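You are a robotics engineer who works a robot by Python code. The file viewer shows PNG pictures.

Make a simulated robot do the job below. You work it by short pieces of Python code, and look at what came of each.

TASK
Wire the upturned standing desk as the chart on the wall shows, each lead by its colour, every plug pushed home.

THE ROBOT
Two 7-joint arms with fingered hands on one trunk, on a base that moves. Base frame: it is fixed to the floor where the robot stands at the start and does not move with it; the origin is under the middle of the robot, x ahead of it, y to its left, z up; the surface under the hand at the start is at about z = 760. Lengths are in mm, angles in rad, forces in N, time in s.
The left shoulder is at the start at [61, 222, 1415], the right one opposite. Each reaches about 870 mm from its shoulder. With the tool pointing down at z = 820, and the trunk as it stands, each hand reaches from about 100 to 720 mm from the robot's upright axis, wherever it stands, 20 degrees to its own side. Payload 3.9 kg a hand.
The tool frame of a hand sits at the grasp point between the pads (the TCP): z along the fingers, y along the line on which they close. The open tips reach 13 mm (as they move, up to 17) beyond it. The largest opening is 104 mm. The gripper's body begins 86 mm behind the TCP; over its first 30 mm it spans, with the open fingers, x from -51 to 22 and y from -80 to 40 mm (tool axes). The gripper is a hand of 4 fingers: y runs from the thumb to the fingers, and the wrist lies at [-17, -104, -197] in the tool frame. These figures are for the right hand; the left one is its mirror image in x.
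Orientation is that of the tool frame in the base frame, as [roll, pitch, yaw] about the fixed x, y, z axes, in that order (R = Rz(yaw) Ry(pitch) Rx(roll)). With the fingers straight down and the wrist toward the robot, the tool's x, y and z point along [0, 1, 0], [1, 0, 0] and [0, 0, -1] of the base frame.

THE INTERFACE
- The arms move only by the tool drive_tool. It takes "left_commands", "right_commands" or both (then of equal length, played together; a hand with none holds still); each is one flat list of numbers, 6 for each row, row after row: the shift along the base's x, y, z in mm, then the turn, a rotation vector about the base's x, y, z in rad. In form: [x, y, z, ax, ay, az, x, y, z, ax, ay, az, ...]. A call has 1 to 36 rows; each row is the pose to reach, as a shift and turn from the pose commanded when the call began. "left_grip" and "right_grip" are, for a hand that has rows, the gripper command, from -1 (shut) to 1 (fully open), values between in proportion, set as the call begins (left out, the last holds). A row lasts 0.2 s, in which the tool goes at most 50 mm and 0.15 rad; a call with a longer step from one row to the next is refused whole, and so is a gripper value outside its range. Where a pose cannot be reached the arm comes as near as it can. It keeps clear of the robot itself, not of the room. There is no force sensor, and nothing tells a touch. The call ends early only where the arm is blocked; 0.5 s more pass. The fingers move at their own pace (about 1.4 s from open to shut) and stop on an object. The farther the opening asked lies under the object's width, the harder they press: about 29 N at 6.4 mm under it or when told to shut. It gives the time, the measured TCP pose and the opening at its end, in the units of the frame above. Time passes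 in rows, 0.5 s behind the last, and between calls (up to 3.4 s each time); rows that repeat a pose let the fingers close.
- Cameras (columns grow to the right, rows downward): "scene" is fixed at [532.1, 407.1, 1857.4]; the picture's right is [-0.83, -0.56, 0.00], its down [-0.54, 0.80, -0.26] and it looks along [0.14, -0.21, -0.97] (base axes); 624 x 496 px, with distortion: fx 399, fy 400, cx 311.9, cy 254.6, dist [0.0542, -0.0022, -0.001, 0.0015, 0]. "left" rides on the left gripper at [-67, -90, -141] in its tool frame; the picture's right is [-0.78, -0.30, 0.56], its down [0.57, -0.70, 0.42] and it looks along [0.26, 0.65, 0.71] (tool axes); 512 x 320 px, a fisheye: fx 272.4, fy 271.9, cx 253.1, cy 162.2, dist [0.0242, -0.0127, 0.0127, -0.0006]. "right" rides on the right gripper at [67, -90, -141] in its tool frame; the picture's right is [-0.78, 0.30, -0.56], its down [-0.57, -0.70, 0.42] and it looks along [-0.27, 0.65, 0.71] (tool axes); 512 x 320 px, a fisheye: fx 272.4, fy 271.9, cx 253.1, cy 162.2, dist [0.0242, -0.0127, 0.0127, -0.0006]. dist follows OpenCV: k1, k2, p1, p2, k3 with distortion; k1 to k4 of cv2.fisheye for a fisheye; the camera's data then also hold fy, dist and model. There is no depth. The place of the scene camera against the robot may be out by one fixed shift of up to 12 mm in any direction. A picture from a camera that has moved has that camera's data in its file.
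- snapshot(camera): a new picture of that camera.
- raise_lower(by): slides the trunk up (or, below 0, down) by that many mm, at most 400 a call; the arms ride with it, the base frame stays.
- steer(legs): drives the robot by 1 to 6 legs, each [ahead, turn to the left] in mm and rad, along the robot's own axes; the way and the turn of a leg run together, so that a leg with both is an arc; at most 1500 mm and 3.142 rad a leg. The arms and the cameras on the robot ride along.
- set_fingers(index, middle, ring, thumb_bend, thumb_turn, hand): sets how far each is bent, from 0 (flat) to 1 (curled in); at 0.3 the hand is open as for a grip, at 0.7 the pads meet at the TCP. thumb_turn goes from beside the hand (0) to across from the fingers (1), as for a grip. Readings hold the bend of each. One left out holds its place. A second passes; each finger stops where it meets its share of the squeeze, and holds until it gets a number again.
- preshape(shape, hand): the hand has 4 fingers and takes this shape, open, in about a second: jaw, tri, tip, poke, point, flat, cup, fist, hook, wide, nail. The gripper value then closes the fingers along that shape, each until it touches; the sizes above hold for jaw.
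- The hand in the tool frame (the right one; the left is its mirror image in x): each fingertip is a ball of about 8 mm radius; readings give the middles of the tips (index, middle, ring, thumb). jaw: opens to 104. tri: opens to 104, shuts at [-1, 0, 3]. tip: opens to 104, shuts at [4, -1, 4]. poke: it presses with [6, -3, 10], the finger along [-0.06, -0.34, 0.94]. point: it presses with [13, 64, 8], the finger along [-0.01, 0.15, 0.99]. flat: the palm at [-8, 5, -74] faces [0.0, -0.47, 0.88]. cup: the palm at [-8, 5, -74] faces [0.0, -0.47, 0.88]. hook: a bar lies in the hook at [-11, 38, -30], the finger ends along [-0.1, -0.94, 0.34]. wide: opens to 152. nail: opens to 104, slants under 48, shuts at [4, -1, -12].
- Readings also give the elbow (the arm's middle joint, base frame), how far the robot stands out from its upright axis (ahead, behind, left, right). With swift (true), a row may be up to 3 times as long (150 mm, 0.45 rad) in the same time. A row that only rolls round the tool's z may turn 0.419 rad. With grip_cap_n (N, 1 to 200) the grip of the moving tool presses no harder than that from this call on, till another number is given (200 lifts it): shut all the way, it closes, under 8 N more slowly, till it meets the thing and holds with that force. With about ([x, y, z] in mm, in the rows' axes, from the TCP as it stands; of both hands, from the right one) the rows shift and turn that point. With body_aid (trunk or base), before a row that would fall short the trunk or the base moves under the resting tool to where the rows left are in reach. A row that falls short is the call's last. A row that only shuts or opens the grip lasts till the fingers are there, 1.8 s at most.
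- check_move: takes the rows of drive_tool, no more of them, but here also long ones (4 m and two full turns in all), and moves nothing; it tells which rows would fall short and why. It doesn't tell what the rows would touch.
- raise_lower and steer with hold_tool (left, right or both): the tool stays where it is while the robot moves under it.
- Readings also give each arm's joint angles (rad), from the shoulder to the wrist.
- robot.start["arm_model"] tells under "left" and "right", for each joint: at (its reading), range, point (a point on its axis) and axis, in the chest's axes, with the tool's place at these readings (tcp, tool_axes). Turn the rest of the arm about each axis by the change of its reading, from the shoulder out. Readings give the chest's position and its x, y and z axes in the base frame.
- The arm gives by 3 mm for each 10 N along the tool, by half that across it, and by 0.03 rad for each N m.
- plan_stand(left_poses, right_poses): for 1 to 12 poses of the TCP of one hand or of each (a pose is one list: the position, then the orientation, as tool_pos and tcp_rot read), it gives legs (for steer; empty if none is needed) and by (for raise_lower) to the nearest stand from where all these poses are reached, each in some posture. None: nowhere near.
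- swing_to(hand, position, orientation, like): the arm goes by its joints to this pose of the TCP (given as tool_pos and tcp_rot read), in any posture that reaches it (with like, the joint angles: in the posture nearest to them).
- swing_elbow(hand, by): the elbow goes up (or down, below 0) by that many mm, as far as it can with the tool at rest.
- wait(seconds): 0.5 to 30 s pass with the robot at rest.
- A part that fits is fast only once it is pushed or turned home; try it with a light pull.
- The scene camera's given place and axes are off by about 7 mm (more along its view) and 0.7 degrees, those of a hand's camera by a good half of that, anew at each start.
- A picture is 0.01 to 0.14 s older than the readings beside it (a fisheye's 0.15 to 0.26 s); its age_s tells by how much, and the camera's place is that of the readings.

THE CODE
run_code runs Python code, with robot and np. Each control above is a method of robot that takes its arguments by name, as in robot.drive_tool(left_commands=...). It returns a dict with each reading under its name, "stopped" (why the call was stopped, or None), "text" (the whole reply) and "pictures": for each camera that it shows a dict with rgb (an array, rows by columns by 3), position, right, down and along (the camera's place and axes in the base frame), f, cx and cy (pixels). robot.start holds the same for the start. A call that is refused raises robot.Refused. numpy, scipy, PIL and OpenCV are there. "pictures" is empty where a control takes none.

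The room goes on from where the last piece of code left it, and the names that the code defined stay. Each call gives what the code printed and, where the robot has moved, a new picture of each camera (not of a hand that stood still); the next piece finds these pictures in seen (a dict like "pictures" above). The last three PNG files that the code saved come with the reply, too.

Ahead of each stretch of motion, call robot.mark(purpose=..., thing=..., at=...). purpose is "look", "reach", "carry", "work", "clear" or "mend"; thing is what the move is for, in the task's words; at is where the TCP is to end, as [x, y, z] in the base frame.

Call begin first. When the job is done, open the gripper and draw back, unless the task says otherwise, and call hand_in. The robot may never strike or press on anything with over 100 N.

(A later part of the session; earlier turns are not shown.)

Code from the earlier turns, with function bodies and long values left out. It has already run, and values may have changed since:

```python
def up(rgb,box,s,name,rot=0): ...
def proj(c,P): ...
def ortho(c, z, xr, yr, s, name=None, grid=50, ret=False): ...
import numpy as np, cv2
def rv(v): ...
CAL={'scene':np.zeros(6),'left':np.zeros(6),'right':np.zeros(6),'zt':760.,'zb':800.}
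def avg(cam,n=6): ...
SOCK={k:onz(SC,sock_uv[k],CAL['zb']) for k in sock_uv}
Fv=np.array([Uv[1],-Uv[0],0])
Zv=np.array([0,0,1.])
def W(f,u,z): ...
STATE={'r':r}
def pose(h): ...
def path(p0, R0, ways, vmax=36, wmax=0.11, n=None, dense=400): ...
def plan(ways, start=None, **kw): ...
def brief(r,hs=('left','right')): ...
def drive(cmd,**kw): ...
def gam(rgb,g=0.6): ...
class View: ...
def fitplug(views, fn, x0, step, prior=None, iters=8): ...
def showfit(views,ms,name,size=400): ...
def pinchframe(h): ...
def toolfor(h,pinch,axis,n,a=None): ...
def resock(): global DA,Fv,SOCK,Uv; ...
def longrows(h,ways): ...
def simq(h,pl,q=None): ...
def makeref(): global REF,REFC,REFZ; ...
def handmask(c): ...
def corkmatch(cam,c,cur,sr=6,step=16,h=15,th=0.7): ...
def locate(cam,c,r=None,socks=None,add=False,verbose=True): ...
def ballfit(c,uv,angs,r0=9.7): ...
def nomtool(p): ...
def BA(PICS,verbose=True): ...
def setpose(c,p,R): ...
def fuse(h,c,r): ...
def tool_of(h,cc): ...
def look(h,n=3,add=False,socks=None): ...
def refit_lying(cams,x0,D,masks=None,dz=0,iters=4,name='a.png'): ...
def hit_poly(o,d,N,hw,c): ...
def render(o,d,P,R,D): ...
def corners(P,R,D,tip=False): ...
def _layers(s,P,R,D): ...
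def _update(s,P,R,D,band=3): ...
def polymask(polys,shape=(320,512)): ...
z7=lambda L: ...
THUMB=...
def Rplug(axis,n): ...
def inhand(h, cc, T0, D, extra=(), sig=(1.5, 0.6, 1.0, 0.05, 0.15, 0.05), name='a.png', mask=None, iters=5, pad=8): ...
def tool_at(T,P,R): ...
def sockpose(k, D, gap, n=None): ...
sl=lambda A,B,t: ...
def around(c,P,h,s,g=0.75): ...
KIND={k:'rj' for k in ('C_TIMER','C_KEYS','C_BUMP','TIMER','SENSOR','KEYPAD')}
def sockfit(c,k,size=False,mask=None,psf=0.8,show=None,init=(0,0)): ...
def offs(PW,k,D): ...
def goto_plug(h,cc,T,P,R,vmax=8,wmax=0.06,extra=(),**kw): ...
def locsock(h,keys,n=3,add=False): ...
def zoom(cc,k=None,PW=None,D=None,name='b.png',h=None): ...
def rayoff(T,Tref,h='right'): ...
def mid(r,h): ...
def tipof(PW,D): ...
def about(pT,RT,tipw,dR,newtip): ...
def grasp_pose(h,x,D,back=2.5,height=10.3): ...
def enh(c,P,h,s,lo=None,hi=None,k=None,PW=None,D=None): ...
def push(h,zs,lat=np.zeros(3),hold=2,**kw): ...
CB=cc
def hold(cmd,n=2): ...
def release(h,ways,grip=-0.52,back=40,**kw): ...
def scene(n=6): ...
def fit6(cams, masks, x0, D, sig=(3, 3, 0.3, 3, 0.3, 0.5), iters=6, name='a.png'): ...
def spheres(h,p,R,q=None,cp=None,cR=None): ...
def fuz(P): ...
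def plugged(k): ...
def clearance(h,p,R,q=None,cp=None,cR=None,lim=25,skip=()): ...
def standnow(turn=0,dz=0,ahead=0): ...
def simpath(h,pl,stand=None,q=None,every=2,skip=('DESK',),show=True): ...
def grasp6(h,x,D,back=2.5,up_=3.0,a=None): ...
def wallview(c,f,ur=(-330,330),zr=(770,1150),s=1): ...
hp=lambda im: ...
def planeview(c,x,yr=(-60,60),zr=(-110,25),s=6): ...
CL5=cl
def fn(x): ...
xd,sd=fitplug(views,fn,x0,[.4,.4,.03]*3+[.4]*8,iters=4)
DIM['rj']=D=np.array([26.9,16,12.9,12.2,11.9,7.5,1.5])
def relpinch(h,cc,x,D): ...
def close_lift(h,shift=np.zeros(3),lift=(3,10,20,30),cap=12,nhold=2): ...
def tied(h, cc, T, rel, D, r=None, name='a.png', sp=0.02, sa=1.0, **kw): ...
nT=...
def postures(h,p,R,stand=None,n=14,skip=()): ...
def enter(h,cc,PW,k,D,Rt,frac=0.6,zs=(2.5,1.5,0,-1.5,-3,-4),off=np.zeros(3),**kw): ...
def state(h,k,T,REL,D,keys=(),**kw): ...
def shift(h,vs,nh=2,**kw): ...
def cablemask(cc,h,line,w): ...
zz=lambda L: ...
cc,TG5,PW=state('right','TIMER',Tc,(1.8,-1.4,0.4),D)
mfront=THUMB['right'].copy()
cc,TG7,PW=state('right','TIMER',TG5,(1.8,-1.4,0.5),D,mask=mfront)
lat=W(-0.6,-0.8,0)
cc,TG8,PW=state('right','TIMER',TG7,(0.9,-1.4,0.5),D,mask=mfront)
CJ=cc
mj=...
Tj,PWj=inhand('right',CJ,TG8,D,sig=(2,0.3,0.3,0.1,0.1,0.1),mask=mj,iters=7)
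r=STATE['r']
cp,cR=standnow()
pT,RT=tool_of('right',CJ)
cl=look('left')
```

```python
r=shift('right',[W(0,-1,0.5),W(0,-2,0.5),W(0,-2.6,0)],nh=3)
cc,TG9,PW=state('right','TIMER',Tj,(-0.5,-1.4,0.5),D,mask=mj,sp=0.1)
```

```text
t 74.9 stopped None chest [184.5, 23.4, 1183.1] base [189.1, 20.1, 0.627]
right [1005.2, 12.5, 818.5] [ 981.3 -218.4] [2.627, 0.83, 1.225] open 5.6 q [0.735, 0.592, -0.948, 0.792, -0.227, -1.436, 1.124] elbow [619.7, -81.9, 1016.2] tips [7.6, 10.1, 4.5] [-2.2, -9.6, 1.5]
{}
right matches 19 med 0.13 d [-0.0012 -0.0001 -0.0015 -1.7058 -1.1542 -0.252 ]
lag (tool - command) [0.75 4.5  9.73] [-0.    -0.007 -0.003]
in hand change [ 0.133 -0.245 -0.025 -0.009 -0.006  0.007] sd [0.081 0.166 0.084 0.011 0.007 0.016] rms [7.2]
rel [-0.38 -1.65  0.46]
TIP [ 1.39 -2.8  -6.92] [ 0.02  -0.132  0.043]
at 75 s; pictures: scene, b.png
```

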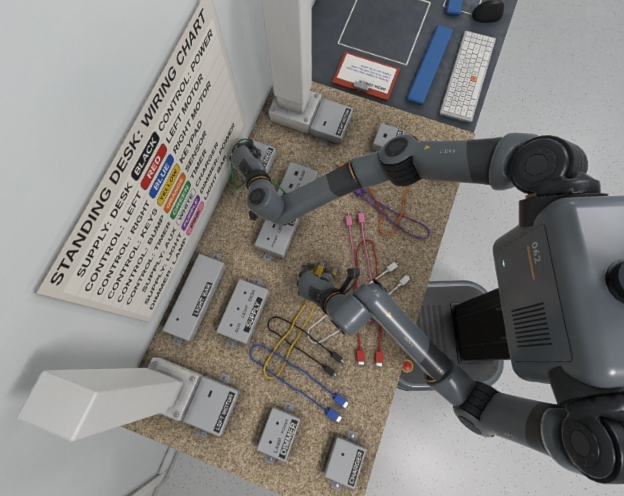

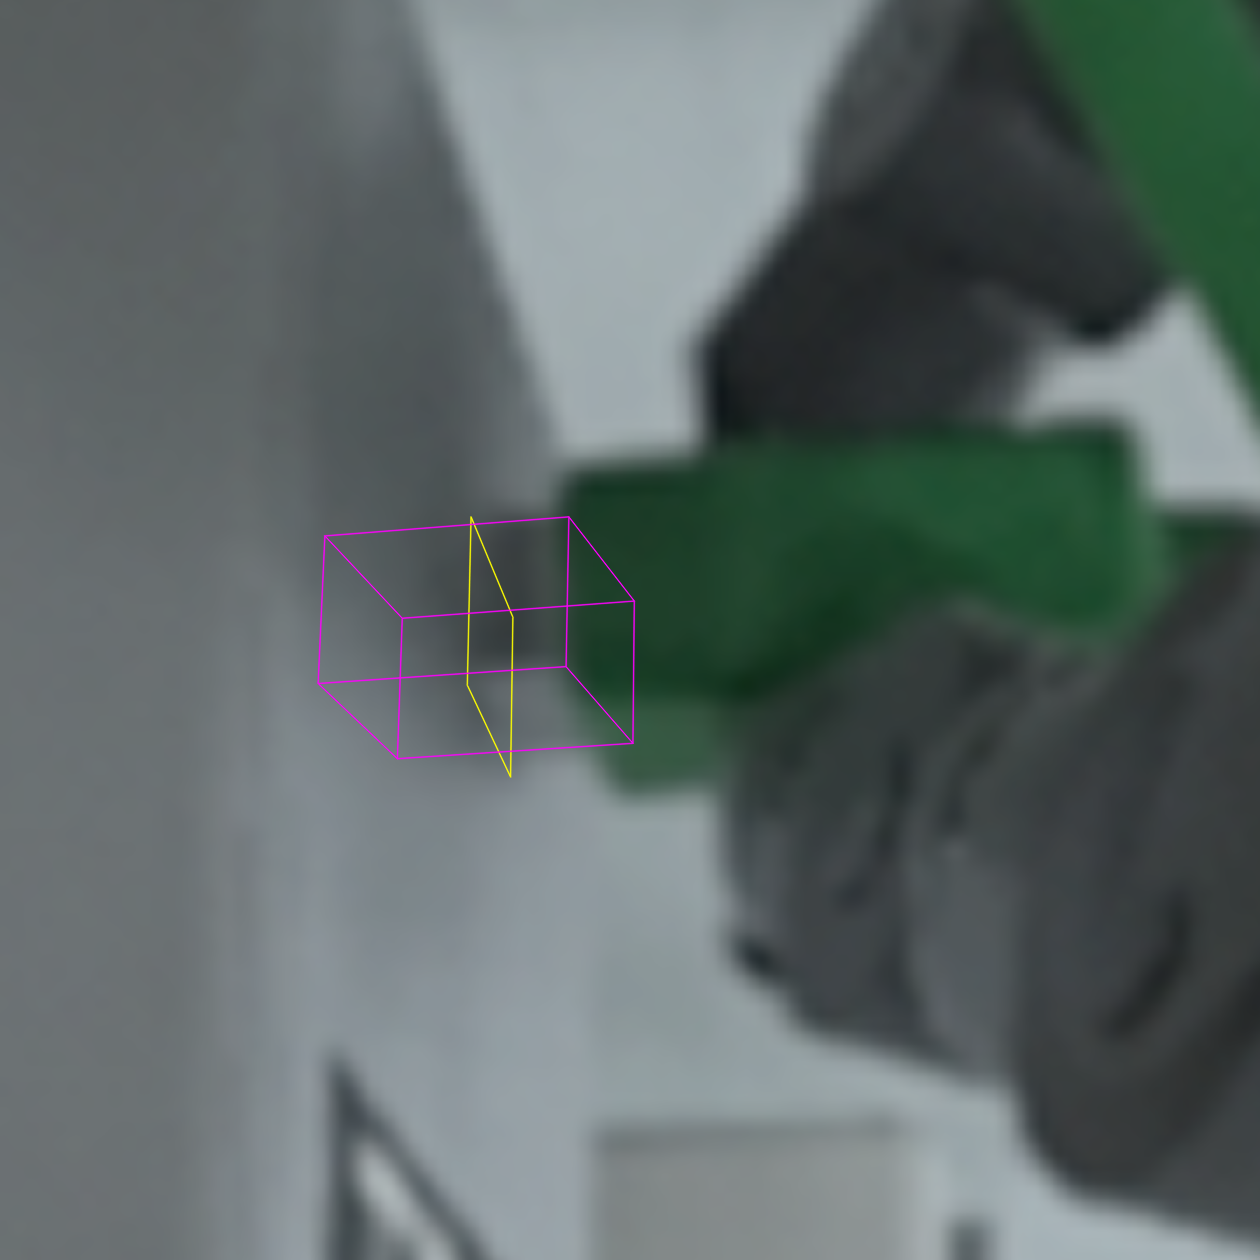

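```python
r=shift('right',[W(-1,0.8,0),W(-2,1.4,0),W(-2.8,1.4,0)],nh=3)
cc,TG9,PW=state('right','TIMER',TG8,(-0.4,-1.4,0.5),D,mask=mj,sp=0.01)
```

```text
t 76.2 stopped None chest [187.3, 22.5, 1183.2] base [189.1, 20.1, 0.627]
right [1003.8, 10.7, 814.7] [ 979.5 -219.9] [2.632, 0.831, 1.228] open 5.5 q [0.728, 0.593, -0.948, 0.801, -0.229, -1.438, 1.127] elbow [617.7, -83.3, 1014.2] tips [7.6, 10.1, 4.5] [-2.2, -9.6, 1.5]
{}
right matches 23 med 0.18 d [-0.0019  0.0006 -0.0019 -1.0179 -1.0236 -0.185 ]
lag (tool - command) [2.19 2.4  6.73] [ 0.001 -0.005 -0.004]
in hand change [ 0.993  0.053  0.11  -0.014 -0.062 -0.011] sd [0.068 0.173 0.083 0.012 0.005 0.008] rms [8.1]
rel [ 0.64 -1.35  0.55]
TIP [  0.96  -1.42 -11.2 ] [ 0.052 -0.059  0.041]
at 76 s; pictures: scene, right, b.png
```

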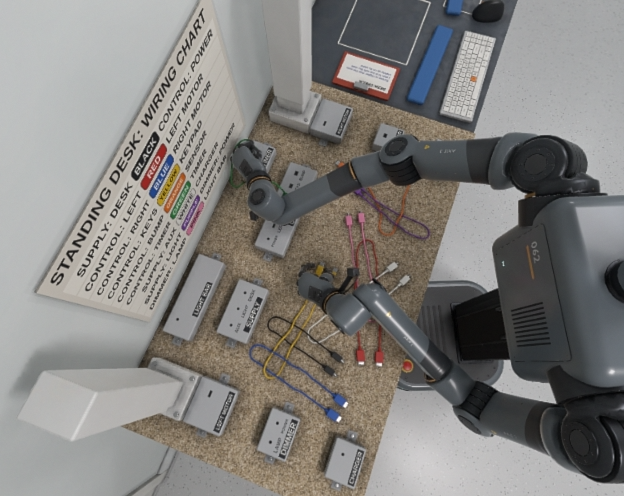

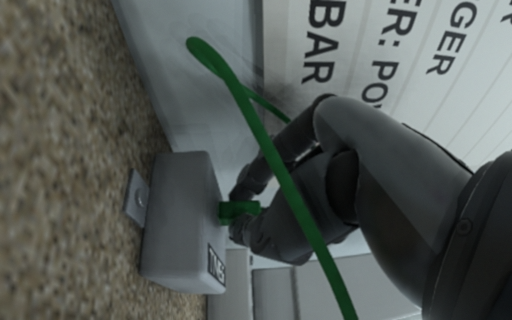

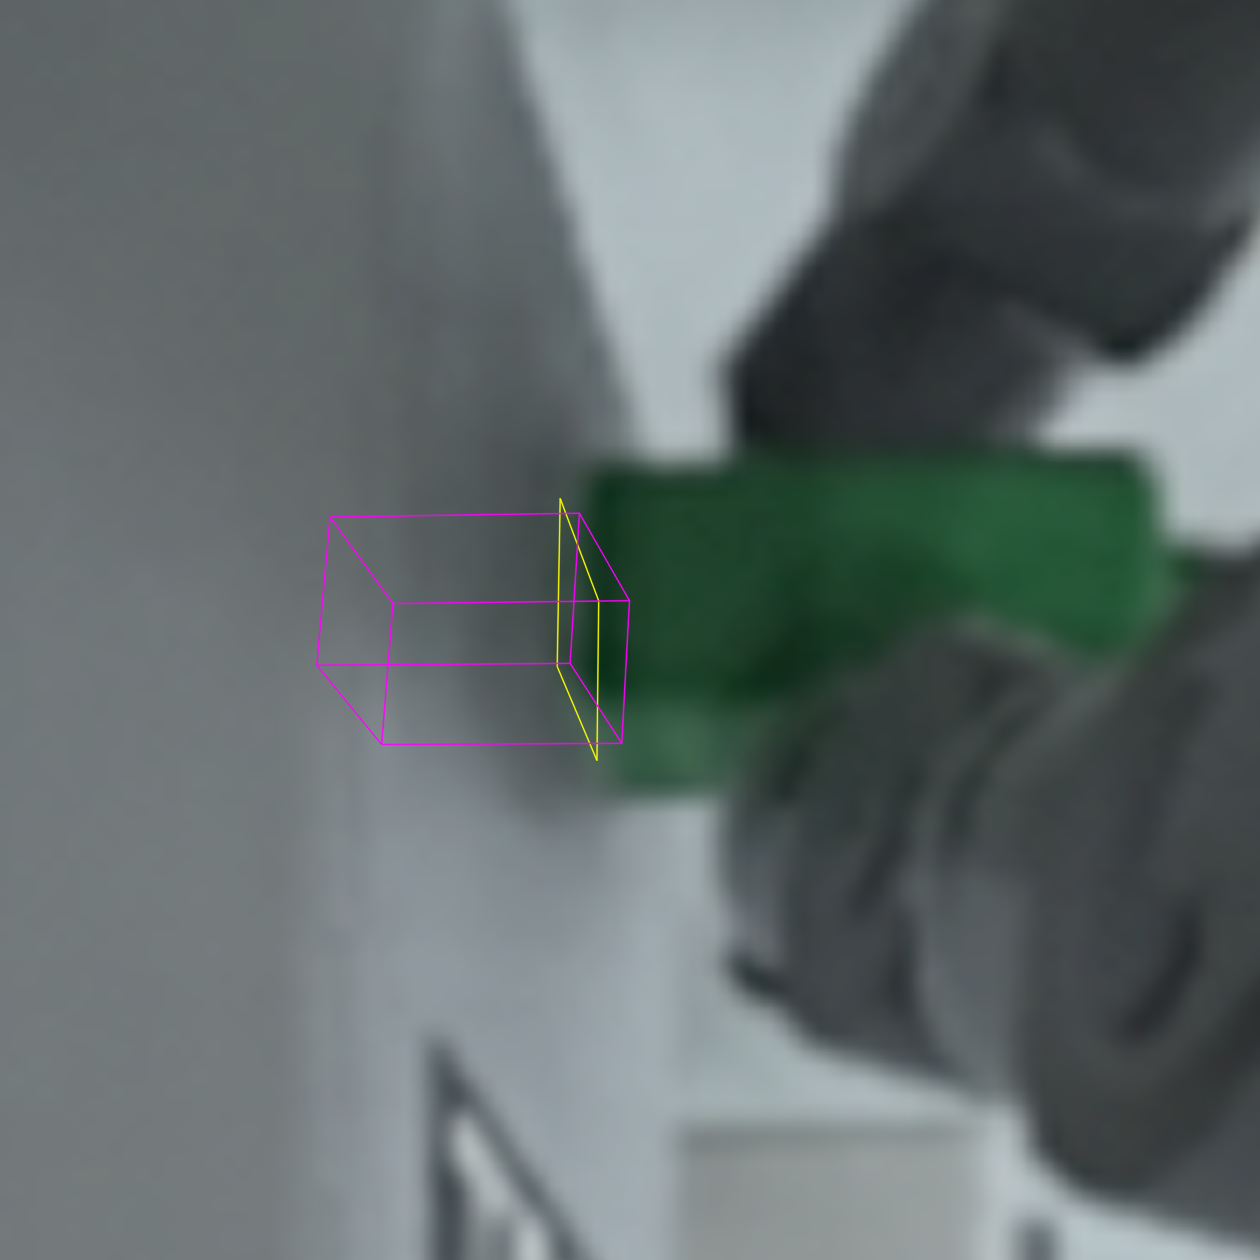

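```python
r=shift('right',[W(-0.2,0,-1.5),W(-0.3,0,-3)],nh=3)
def socked(h,cc,k,n,D,mask,x0=None,name='a.png'):
    # plug known to be in the socket: fit only its height and a small lean
    R0=Rplug(-Zv,n);Db=D.copy();Db[3]=0.2
    f1=lambda x:(SOCK[k]+W(x[1],x[2],D[0]/2+x[0])+(rv([0,x[3],x[4]]@R0.T)-np.eye(3))@(Zv*D[0]/2),R0@rv([x[5],x[3],x[4]]),Db)
    x0=np.array([0.5,0,0,0,0,0.]) if x0 is None else x0
    v=[View(cc,*f1(x0),mask=mask,ss=4,pad=8)]
    x,sd=fitplug(v,lambda x:[f1(x)],x0,[.3,.3,.3,.02,.02,.03],prior=lambda x:x/np.array([5,.15,.15,.02,.02,.02 if KIND[k]!='round' else 0.2]),iters=5)
    print('gap',round(x[0],2),'rest',np.round(x[1:],3),'rms',round(float(v[0].rms),1))
    if name: showfit(v,[f1(x)],name,450)
    return x
c_prev=cc
cc,TG10,PW=state('right','TIMER',TG9,(0.6,-1.4,0.5),D,mask=mj,sp=0.01)
socked('right',c_prev,'TIMER',nT,D,mj,name=None);socked('right',cc,'TIMER',nT,D,mj);socked('right',CB,'C_TIMER',-Fv,D,THUMB['right'],name=None);socked('left',CL5,'C_TIMER',-Fv,D,None,name='c.png')
```

```text
t 77.4 stopped None chest [187.0, 22.5, 1183.2] base [189.1, 20.1, 0.627]
right [1003.5, 11.3, 815.6] [ 979.3 -219.2] [2.625, 0.831, 1.222] open 5.5 q [0.73, 0.59, -0.949, 0.794, -0.23, -1.436, 1.131] elbow [618.8, -85.0, 1014.4] tips [7.3, 11.7, 3.9] [-2.2, -9.6, 1.5]
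{}
right matches 22 med 0.16 d [ 0.0001 -0.0002 -0.0016 -1.4255 -1.1377 -0.2419]
lag (tool - command) [2.32 3.26 9.06] [-0.    -0.007 -0.003]
in hand change [ 0.376 -0.241 -0.273 -0.005  0.003 -0.006] sd [0.076 0.177 0.088 0.012 0.005 0.008] rms [8.1]
rel [ 0.98 -1.64  0.22]
TIP [  1.17  -1.05 -11.63] [ 0.052 -0.066  0.047]
gap 0.89 rest [ 0.013  0.031 -0.016  0.02  -0.024] rms 7.5
gap 0.44 rest [ 0.156  0.015 -0.007  0.014 -0.041] rms 7.4
gap 0.4 rest [ 0.031 -0.012  0.006  0.02  -0.008] rms 6.5
gap 0.35 rest [0.108 0.051 0.011 0.02  0.011] rms 5.8
at 77 s; pictures: scene, b.png, a.png, c.png
```

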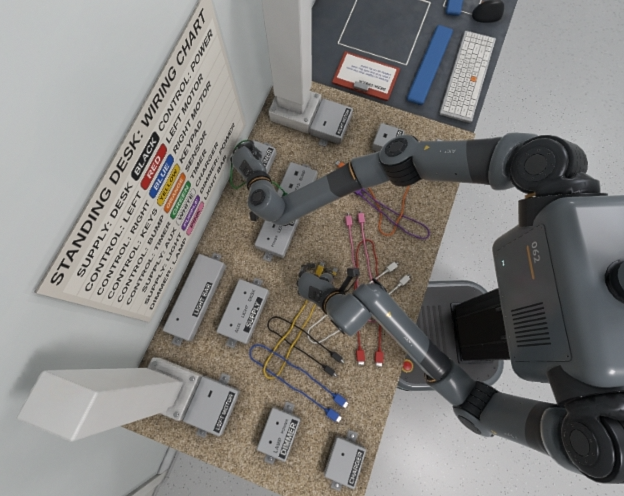

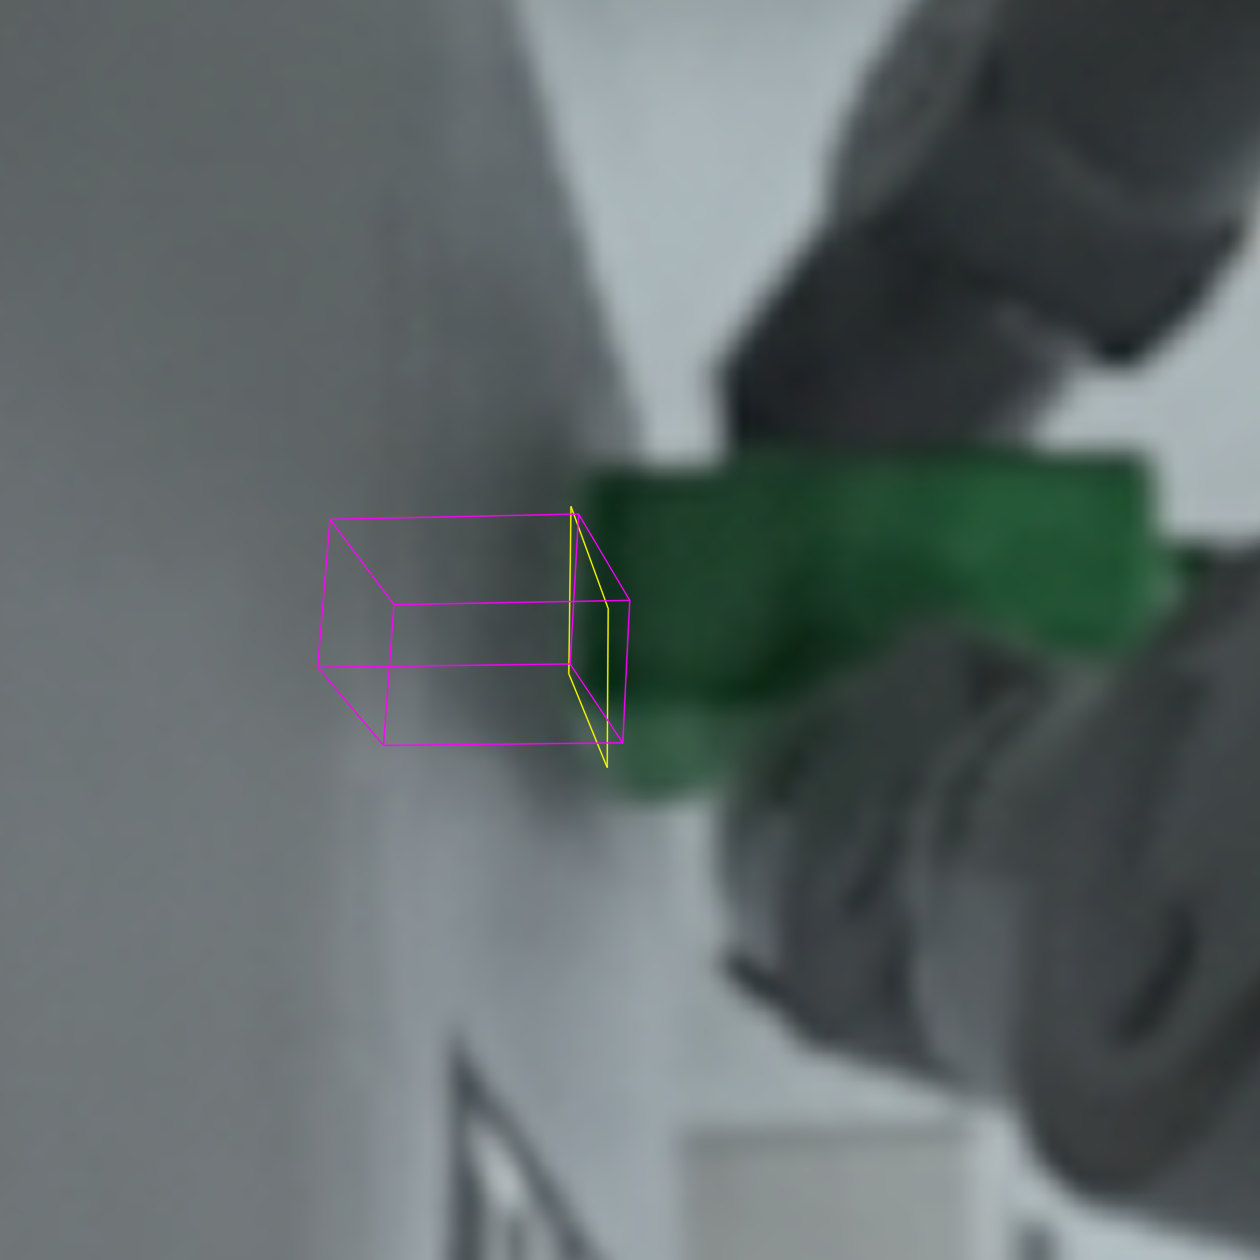

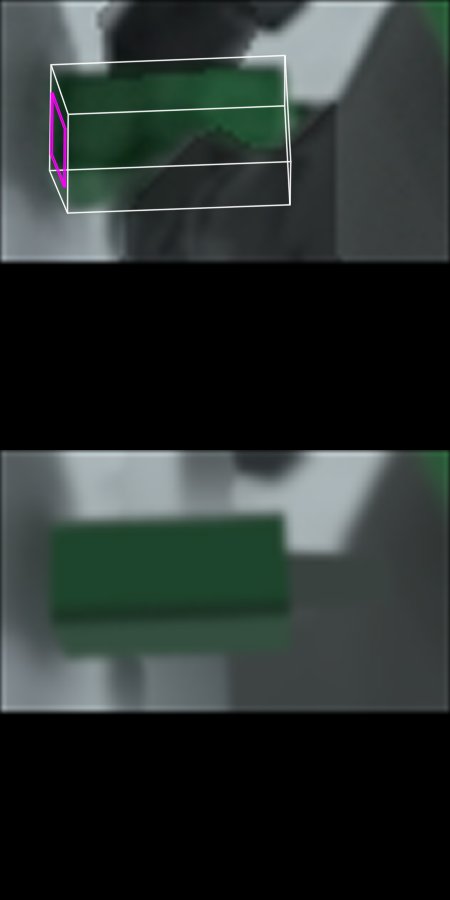

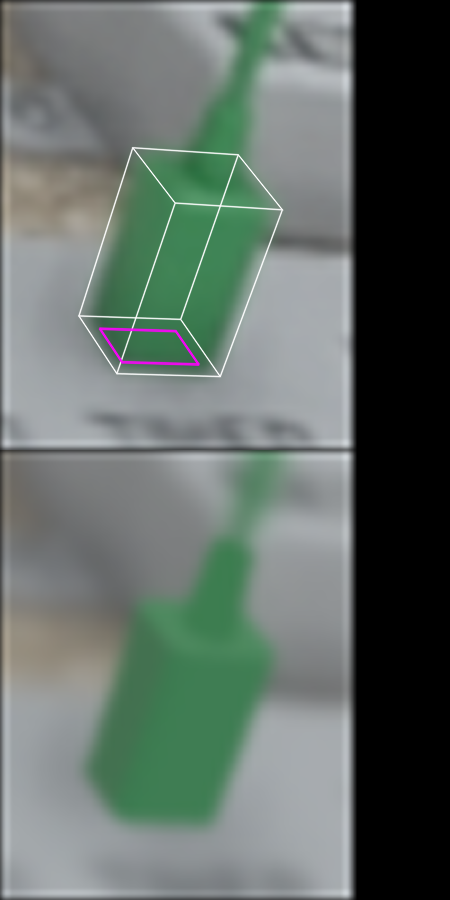

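```python
def ease(h,cc,pull=3.0):
    p2,R2=tool_of(h,cc);lag=p2-STATE['cmd'][0];lag=lag+Zv*0
    return shift(h,[lag*0.5,lag,lag+Zv*pull],nh=2)
robot.mark(purpose='work',thing='light pull on the green plug in TIMER',at=[float(v) for v in tool_of('right',cc)[0]])
r=ease('right',cc,2.5)
cc=locsock('right',[]); socked('right',cc,'TIMER',nT,D,mj)
o1=xd[0:3]; O1=np.r_[o1,0,0,0]; po,Ro,_=grasp6('right',O1,D,up_=3.8)
pT,RT=pose('right')
park=W(690,-380,900)
ways=[(pT-RT[:,2]*45-Fv*6,RT),(pT-RT[:,2]*70-Fv*60+Zv*45,RT),(W(780,-260,935),sl(RT,Ro,0.5)),(park,Ro)]
cmd=plan({'right':ways});print(len(cmd['right_commands'])//6,robot.check_move(**cmd)['text'])
simpath('right',path(pT,RT,ways),every=3)
postures('right',po,Ro,standnow(-0.65),skip=('DESK',))
```

```text
t 78.7 stopped None chest [189.9, 22.8, 1183.1] base [189.1, 20.1, 0.627]
right [1004.7, 9.7, 816.2] [ 980.1 -221.1] [2.646, 0.833, 1.237] open 5.6 q [0.728, 0.597, -0.941, 0.815, -0.225, -1.447, 1.114] elbow [617.5, -87.9, 1014.2] tips [7.7, 10.2, 3.9] [-2.3, -10.4, 1.9]
{}
right matches 21 med 0.18 d [-0.0019  0.0004 -0.0018 -1.9373 -2.5823 -0.6537]
gap 0.77 rest [ 0.234  0.135  0.012 -0.012 -0.045] rms 8.2
25 every row is in reach
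right fingertips at the last pose, as now bent (base frame): [[763.0, -221.0, 902.0], [717.0, -200.0, 943.0], [699.0, -193.0, 938.0], [759.0, -199.0, 900.0]]
0 [ 979. -207.  824.] [ 0.73  0.59 -0.92  0.83 -0.24 -1.47  1.09] e 0 elb [ 585. -220. 1015.] {'CONTROL': ('j6', 20), 'TIMERBOX': ('th1', 13), 'WALL': ('idx3', 6)}
3 [ 926. -167.  896.] [ 0.65  0.67 -0.81  1.27 -0.3  -1.77  0.94] e 0 elb [ 576. -253. 1012.] {}
6 [ 875. -170.  918.] [ 0.52  0.62 -0.65  1.47 -0.44 -1.96  1.07] e 0 elb [ 551. -262.  986.] {}
9 [ 832. -203.  929.] [ 0.33  0.45 -0.35  1.62 -0.74 -1.98  1.13] e 7 elb [ 499. -252.  942.] {}
12 [ 794. -245.  935.] [ 0.18  0.26 -0.1   1.78 -0.95 -1.93  1.23] e 0 elb [ 446. -230.  913.] {}
15 [ 762. -280.  934.] [ 0.1   0.06  0.09  1.91 -1.08 -1.84  1.37] e 0 elb [ 404. -194.  899.] {}
18 [ 732. -315.  927.] [ 0.05 -0.09  0.24  2.03 -1.09 -1.77  1.55] e 0 elb [ 372. -165.  896.] {}
21 [ 706. -352.  913.] [-0.01 -0.18  0.37  2.14 -1.   -1.7   1.75] e 0 elb [ 349. -152.  896.] {}
24 [ 690. -380.  900.] [-0.05 -0.21  0.46  2.2  -0.88 -1.67  1.91] e 0 elb [ 335. -151.  897.] {}
[0.34, -0.02, -0.62, 1.3, -0.57, -1.73, 2.68] [326.0, -254.0, 918.0] {}
[0.35, -0.01, -0.64, 1.31, -0.55, -1.74, 2.69] [327.0, -258.0, 919.0] {}
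[0.39, 0.06, -0.72, 1.33, -0.44, -1.78, 2.75] [333.0, -277.0, 922.0] {}
[0.24, -0.35, -0.26, 1.23, -1.03, -1.51, 2.49] [312.0, -169.0, 927.0] {}
[0.23, -0.36, -0.24, 1.23, -1.05, -1.5, 2.48] [312.0, -166.0, 928.0] {}
[0.23, -0.36, -0.24, 1.23, -1.04, -1.5, 2.49] [312.0, -167.0, 928.0] {}
[0.23, -0.36, -0.24, 1.23, -1.04, -1.5, 2.49] [312.0, -167.0, 928.0] {}
[1.3, 0.53, -1.88, 1.6, 0.91, -1.6, -2.65] [473.0, -383.0, 1125.0] {}
[1.42, 0.49, -2.02, 1.61, 1.04, -1.5, -2.59] [488.0, -367.0, 1155.0] {}
[0.24, -0.2, -0.21, 1.57, 2.25, 1.63, -0.94] [309.0, -211.0, 915.0] {}
[0.31, -0.03, -0.34, 1.54, 2.45, 1.74, -0.82] [321.0, -259.0, 916.0] {}
[1.14, 0.52, -1.45, 1.32, -2.46, 1.68, 0.04] [460.0, -386.0, 1091.0] {}
[1.16, 0.52, -1.48, 1.31, -2.43, 1.67, 0.06] [462.0, -385.0, 1096.0] {}
[1.18, 0.52, -1.51, 1.31, -2.41, 1.66, 0.07] [465.0, -384.0, 1100.0] {}
at 79 s; pictures: scene, a.png
```

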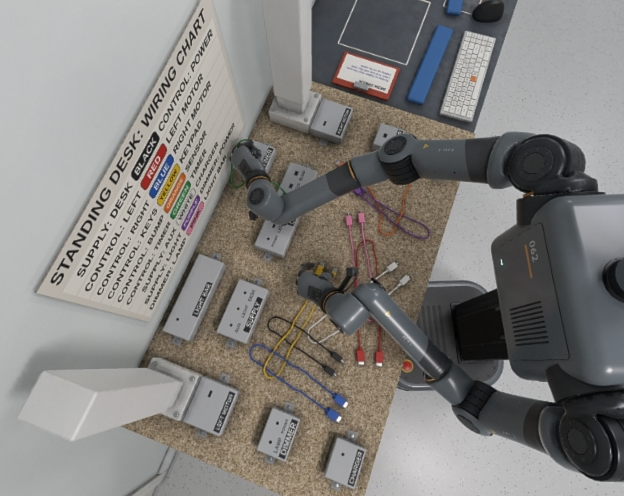

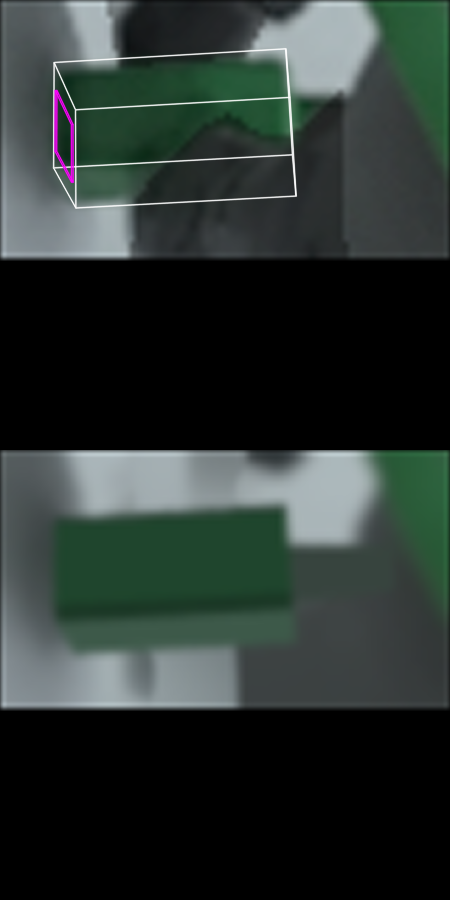

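```python
plugged('TIMER')
ways=[(pT-RT[:,2]*45-Fv*6,RT),(pT-RT[:,2]*70-Fv*55+Zv*45,RT),(W(800,-245,915),sl(RT,Ro,0.55)),(po+Zv*70,Ro),(po+Zv*45,Ro)]
cmd=plan({'right':ways+[(po,Ro)]});print(len(cmd['right_commands'])//6,robot.check_move(**cmd)['text'])
simpath('right',path(pT,RT,ways+[(po,Ro)]),every=3)
postures('right',po,Ro,skip=('DESK',))
```

```text
27 every row is in reach
right fingertips at the last pose, as now bent (base frame): [[776.0, -122.0, 772.0], [729.0, -100.0, 812.0], [711.0, -94.0, 808.0], [771.0, -99.0, 769.0]]
0 [ 979. -207.  824.] [ 0.73  0.59 -0.92  0.83 -0.24 -1.47  1.09] e 0 elb [ 585. -220. 1015.] {'CONTROL': ('j6', 20), 'TIMERBOX': ('th1', 13), 'WALL': ('idx3', 6), 'P_TIMER': ('idx1', -1), 'Q_TIMER': ('idx1', 5)}
3 [ 930. -167.  897.] [ 0.66  0.66 -0.81  1.26 -0.29 -1.77  0.94] e 0 elb [ 578. -251. 1013.] {}
6 [ 886. -169.  909.] [ 0.54  0.61 -0.66  1.41 -0.43 -1.93  1.1 ] e 0 elb [ 555. -255.  988.] {}
9 [ 852. -195.  913.] [ 0.39  0.5  -0.43  1.52 -0.63 -1.98  1.24] e 5 elb [ 517. -253.  954.] {}
12 [ 821. -227.  915.] [ 0.26  0.32 -0.18  1.64 -0.85 -1.96  1.35] e 0 elb [ 471. -233.  924.] {}
15 [ 792. -250.  914.] [ 0.18  0.12  0.01  1.75 -1.01 -1.89  1.49] e 0 elb [ 431. -197.  906.] {}
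18 [ 759. -268.  901.] [ 0.1  -0.07  0.14  1.87 -1.1  -1.81  1.7 ] e 0 elb [ 388. -161.  898.] {}
21 [ 732. -282.  871.] [ 0.   -0.2   0.21  1.96 -1.06 -1.73  1.98] e 0 elb [ 348. -141.  898.] {}
24 [ 725. -286.  810.] [-0.09 -0.24  0.22  1.9  -0.97 -1.61  2.3 ] e 0 elb [ 320. -143.  899.] {}
26 [ 725. -286.  770.] [-0.13 -0.21  0.2   1.8  -0.93 -1.55  2.4 ] e 0 elb [ 313. -153.  897.] {}
[-0.17, -0.09, 0.1, 1.82, -0.83, -1.63, 2.47] [315.0, -187.0, 894.0] {}
[-0.2, 0.1, -0.03, 1.84, -0.66, -1.74, 2.59] [324.0, -238.0, 895.0] {}
[-0.21, 0.35, -0.18, 1.88, -0.43, -1.85, 2.78] [344.0, -300.0, 910.0] {}
[0.24, 1.3, -1.01, 2.09, 0.57, -1.78, -2.61] [502.0, -424.0, 1090.0] {}
[0.24, 1.3, -1.01, 2.09, 0.57, -1.78, -2.61] [503.0, -424.0, 1091.0] {}
[0.25, 1.31, -1.02, 2.09, 0.57, -1.78, -2.61] [504.0, -424.0, 1093.0] {}
[0.98, 1.42, -1.86, 2.14, 0.81, -1.54, -2.35] [569.0, -388.0, 1178.0] {}
[1.32, 1.35, -2.25, 2.14, 0.9, -1.41, -2.25] [594.0, -356.0, 1212.0] {}
[1.45, 1.3, -2.41, 2.14, 0.94, -1.34, -2.2] [605.0, -337.0, 1227.0] {}
[-0.2, -0.06, 0.31, 2.09, 2.4, 1.67, -0.98] [310.0, -205.0, 894.0] {}
[-0.22, 0.11, 0.23, 2.07, 2.53, 1.77, -0.87] [321.0, -251.0, 897.0] {}
[-0.13, -0.3, 0.45, 2.11, 2.24, 1.51, -1.12] [305.0, -137.0, 901.0] {}
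[-0.13, -0.31, 0.45, 2.11, 2.23, 1.5, -1.13] [305.0, -134.0, 902.0] {}
[0.28, 1.3, -0.78, 1.87, -2.51, 1.76, 0.21] [514.0, -419.0, 1098.0] {}
at 79 s; pictures: scene
```

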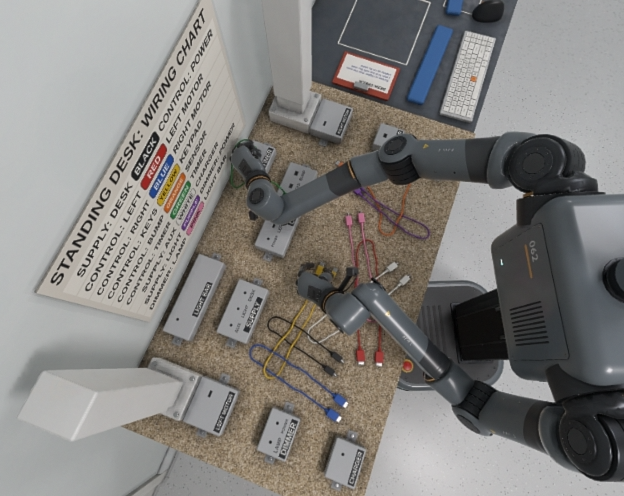

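```python
def letgo(h,ways,grip,**kw):
    cmd=plan({h:ways},**kw);k=h+'_commands';cmd[k]=[0.]*12+cmd[k];return drive(cmd,**{h+'_grip':grip})
robot.mark(purpose='clear',thing='green plug in TIMER',at=[float(v) for v in ways[1][0]])
r=letgo('right',[(pT-RT[:,2]*50-Fv*6,RT),(pT-RT[:,2]*80-Fv*45+Zv*40,RT)],-0.62,vmax=24)
cc=look('right'); up(gam(cc['rgb'],0.7),(0,0,512,320),3,'b.png')
socked('right',cc,'TIMER',nT,D,None)
```

```text
t 81.8 stopped None chest [188.6, 22.6, 1183.0] base [189.1, 20.1, 0.627]
right [941.3, 62.8, 904.3] [ 930.6 -154.8] [2.643, 0.833, 1.236] open 18.9 q [0.71, 0.668, -0.867, 1.248, -0.243, -1.785, 0.956] elbow [621.4, -107.0, 1023.9] tips [8.3, 15.8, 4.6] [0.1, -19.6, 2.3]
right matches 75 med 0.11 d [ 0.0014  0.0007  0.0011 -1.3975 -1.3502 -0.3021]
gap 0.57 rest [ 0.096 -0.04   0.001 -0.003 -0.048] rms 5.6
at 82 s; pictures: scene, right, b.png, a.png
```

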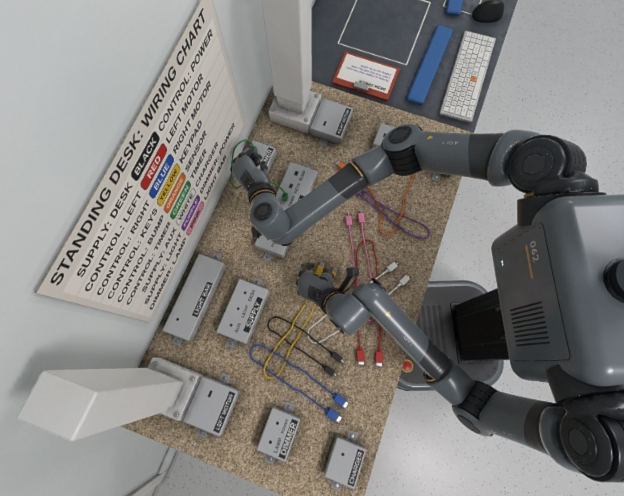

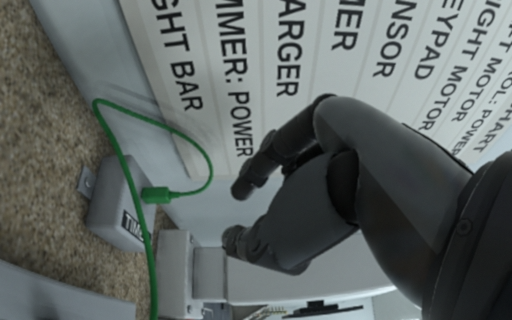

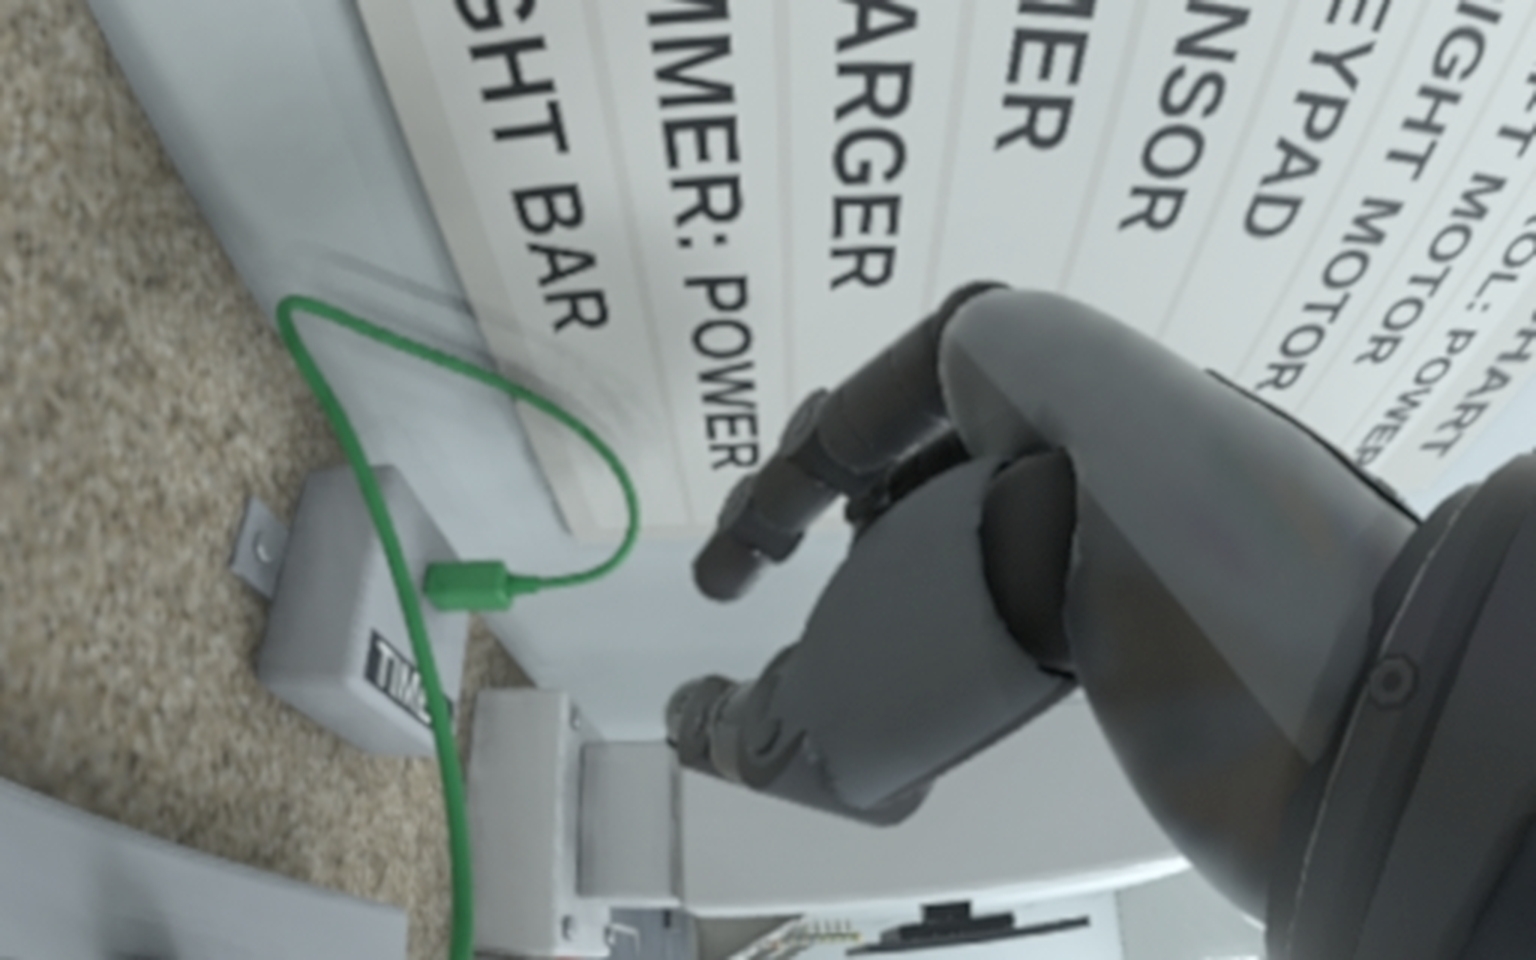

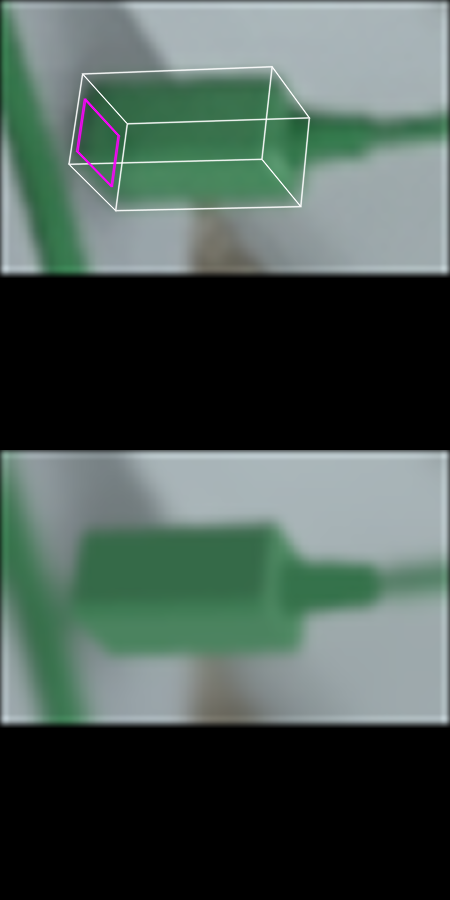

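```python
sc=scene()
ortho(sc,CAL['zt']+7,(380,1100),(-330,620),1.4,'a.png')
up(sc['rgb'],(0,0,624,496),2,'b.png')
print(O1,po,np.round(Ro,3))
print(fuz(po))
brief(STATE['r'])
```

```text
[ 778.53212617 -113.22182088   -0.05535104    0.            0.            0.        ] [ 770.98849564 -112.17893469  769.58660497] [[ 0.781 -0.253  0.571]
 [-0.272 -0.961 -0.054]
 [ 0.563 -0.113 -0.819]]
[ 724.68800017 -286.06760775  769.58660497]
t 81.8 stopped None chest [188.6, 22.6, 1183.0] base [189.1, 20.1, 0.627]
left [659.5, 194.1, 801.6] [686.4  37.6] [-3.002, 0.605, 2.063] open 23.6 q [0.187, 0.007, -0.728, 1.733, 0.23, -1.096, 0.826] elbow [187.1, 270.6, 901.1] tips [-7.9, 17.8, 3.7] [0.3, -20.1, 3.2]
right [941.3, 62.8, 904.3] [ 930.6 -154.8] [2.643, 0.833, 1.236] open 18.9 q [0.71, 0.668, -0.867, 1.248, -0.243, -1.785, 0.956] elbow [621.4, -107.0, 1023.9] tips [8.3, 15.8, 4.6] [0.1, -19.6, 2.3]
at 82 s; pictures: a.png, b.png
```

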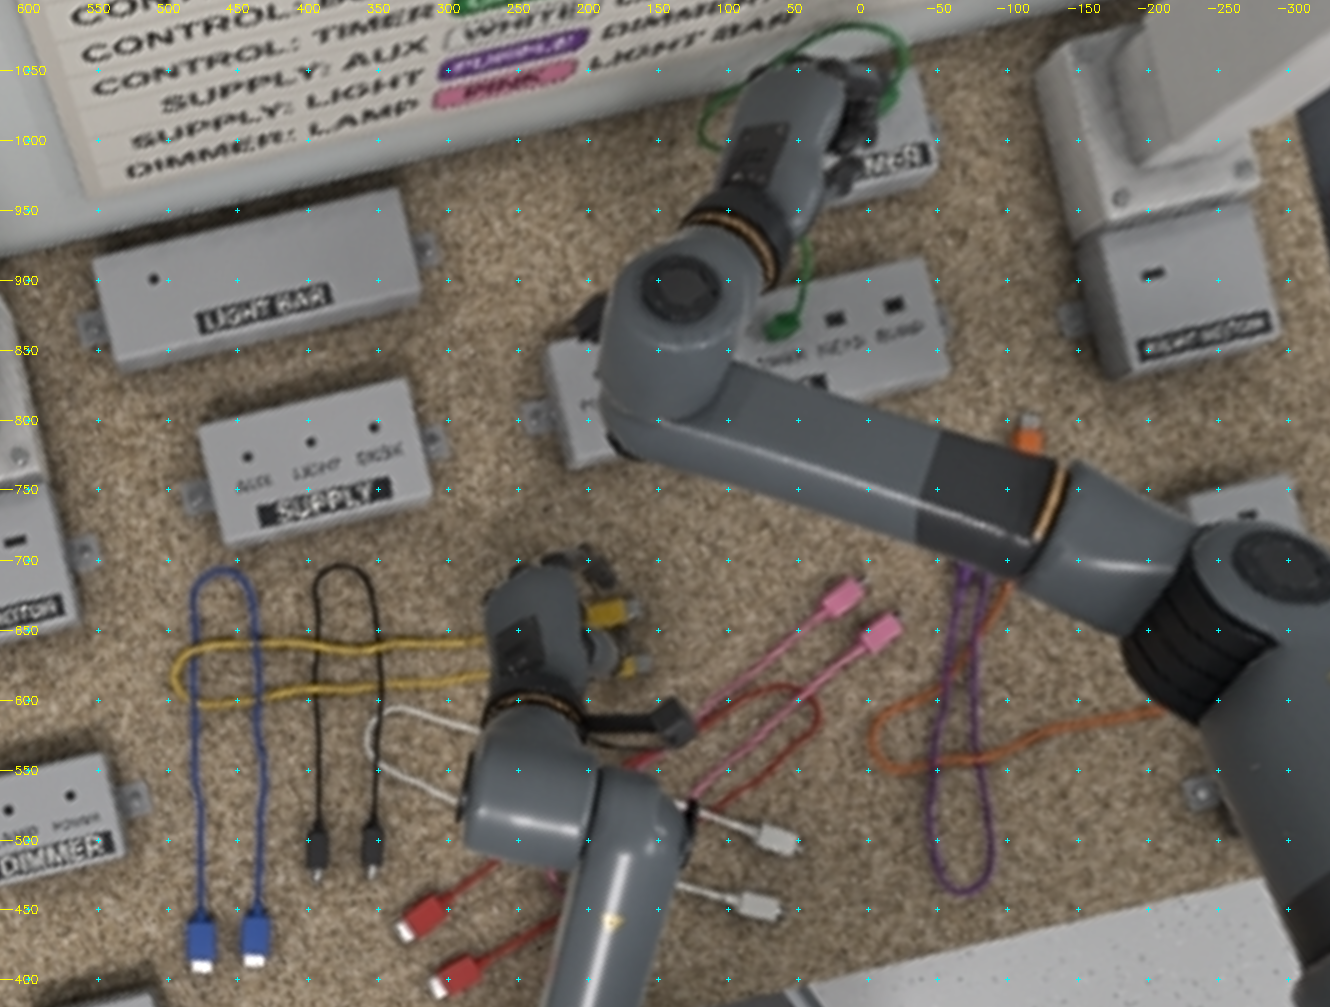

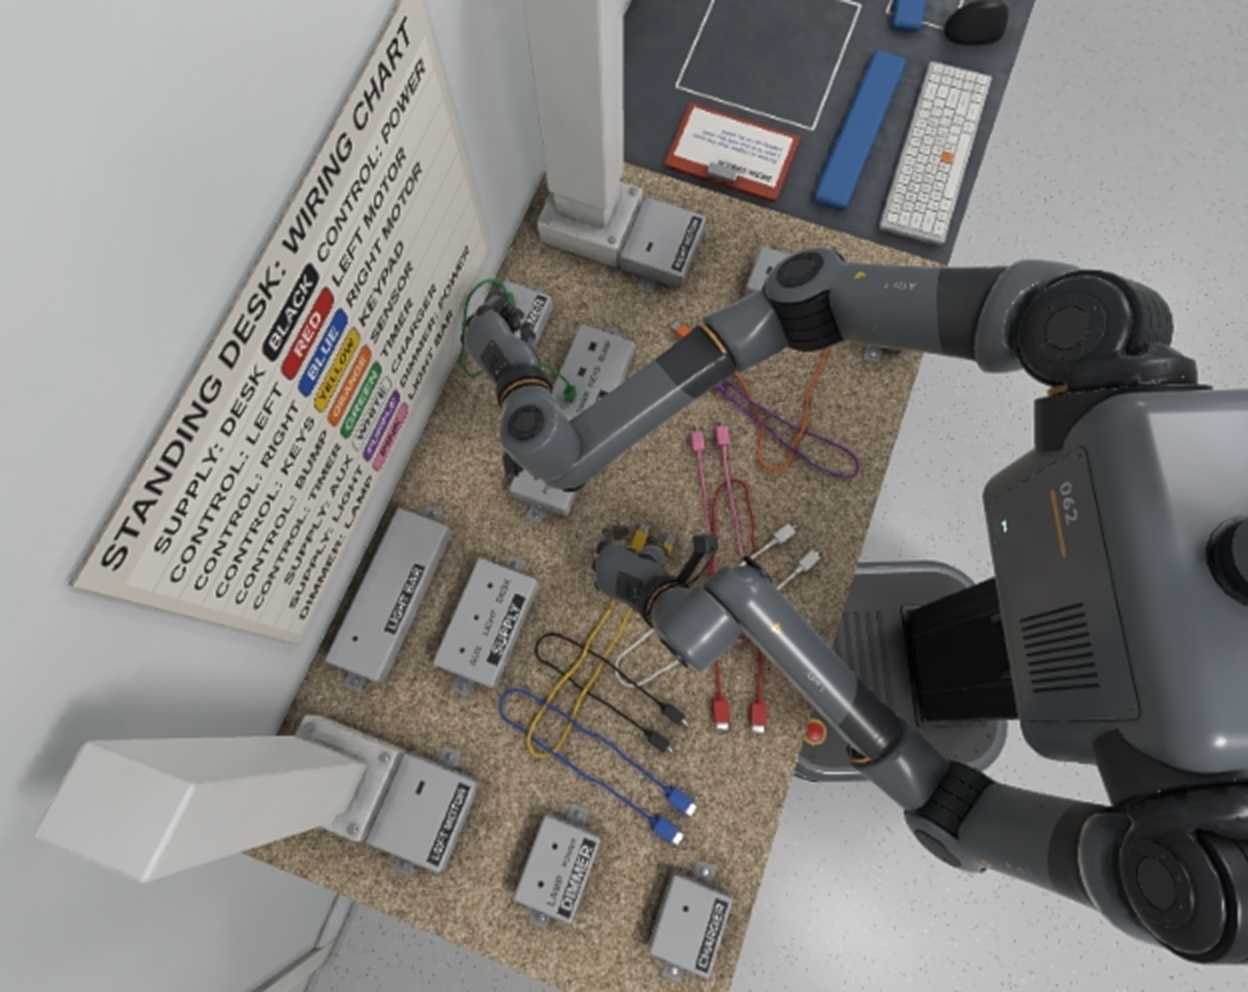

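```python
pT,RT=pose('right')
ways=[(W(800,-245,915),sl(RT,Ro,0.55)),(po+Zv*70,Ro),(po+Zv*40,Ro)]
cmd=hold(plan({'right':ways}))
print(len(cmd['right_commands'])//6, robot.check_move(**cmd)['text'][:300])
simpath('right',path(pT,RT,ways))
```

```text
24 every row is in reach
right fingertips at the last pose, as now bent (base frame): [[775.0, -129.0, 809.0], [737.0, -102.0, 843.0], [718.0, -94.0, 839.0], [777.0, -93.0, 810.0]]
0 [ 924. -160.  906.] [ 0.67  0.66 -0.81  1.27 -0.29 -1.81  0.97] e 0 elb [ 579. -247. 1015.] {}
2 [ 898. -178.  910.] [ 0.57  0.65 -0.69  1.38 -0.37 -1.9   1.1 ] e 0 elb [ 561. -262.  999.] {}
4 [ 873. -197.  913.] [ 0.46  0.62 -0.56  1.48 -0.47 -1.96  1.21] e 0 elb [ 539. -270.  979.] {}
6 [ 848. -214.  914.] [ 0.36  0.52 -0.39  1.56 -0.62 -1.98  1.29] e 6 elb [ 510. -263.  954.] {}
8 [ 826. -229.  915.] [ 0.27  0.38 -0.22  1.63 -0.78 -1.97  1.36] e 0 elb [ 479. -245.  930.] {}
10 [ 805. -242.  915.] [ 0.21  0.24 -0.08  1.7  -0.91 -1.94  1.45] e 0 elb [ 450. -221.  914.] {}
12 [ 784. -255.  913.] [ 0.16  0.09  0.04  1.78 -1.02 -1.89  1.55] e 0 elb [ 422. -193.  904.] {}
14 [ 761. -267.  903.] [ 0.1  -0.04  0.13  1.86 -1.08 -1.83  1.69] e 0 elb [ 391. -168.  898.] {}
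16 [ 741. -278.  885.] [ 0.04 -0.14  0.18  1.93 -1.08 -1.77  1.86] e 0 elb [ 363. -150.  897.] {}
18 [ 728. -285.  860.] [-0.02 -0.21  0.21  1.96 -1.03 -1.71  2.07] e 0 elb [ 339. -141.  898.] {}
20 [ 725. -286.  823.] [-0.08 -0.23  0.22  1.92 -0.97 -1.64  2.27] e 0 elb [ 323. -141.  899.] {}
21 [ 725. -286.  810.] [-0.1  -0.22  0.21  1.9  -0.96 -1.62  2.31] e 0 elb [ 320. -146.  898.] {}
at 82 s; pictures: scene
```

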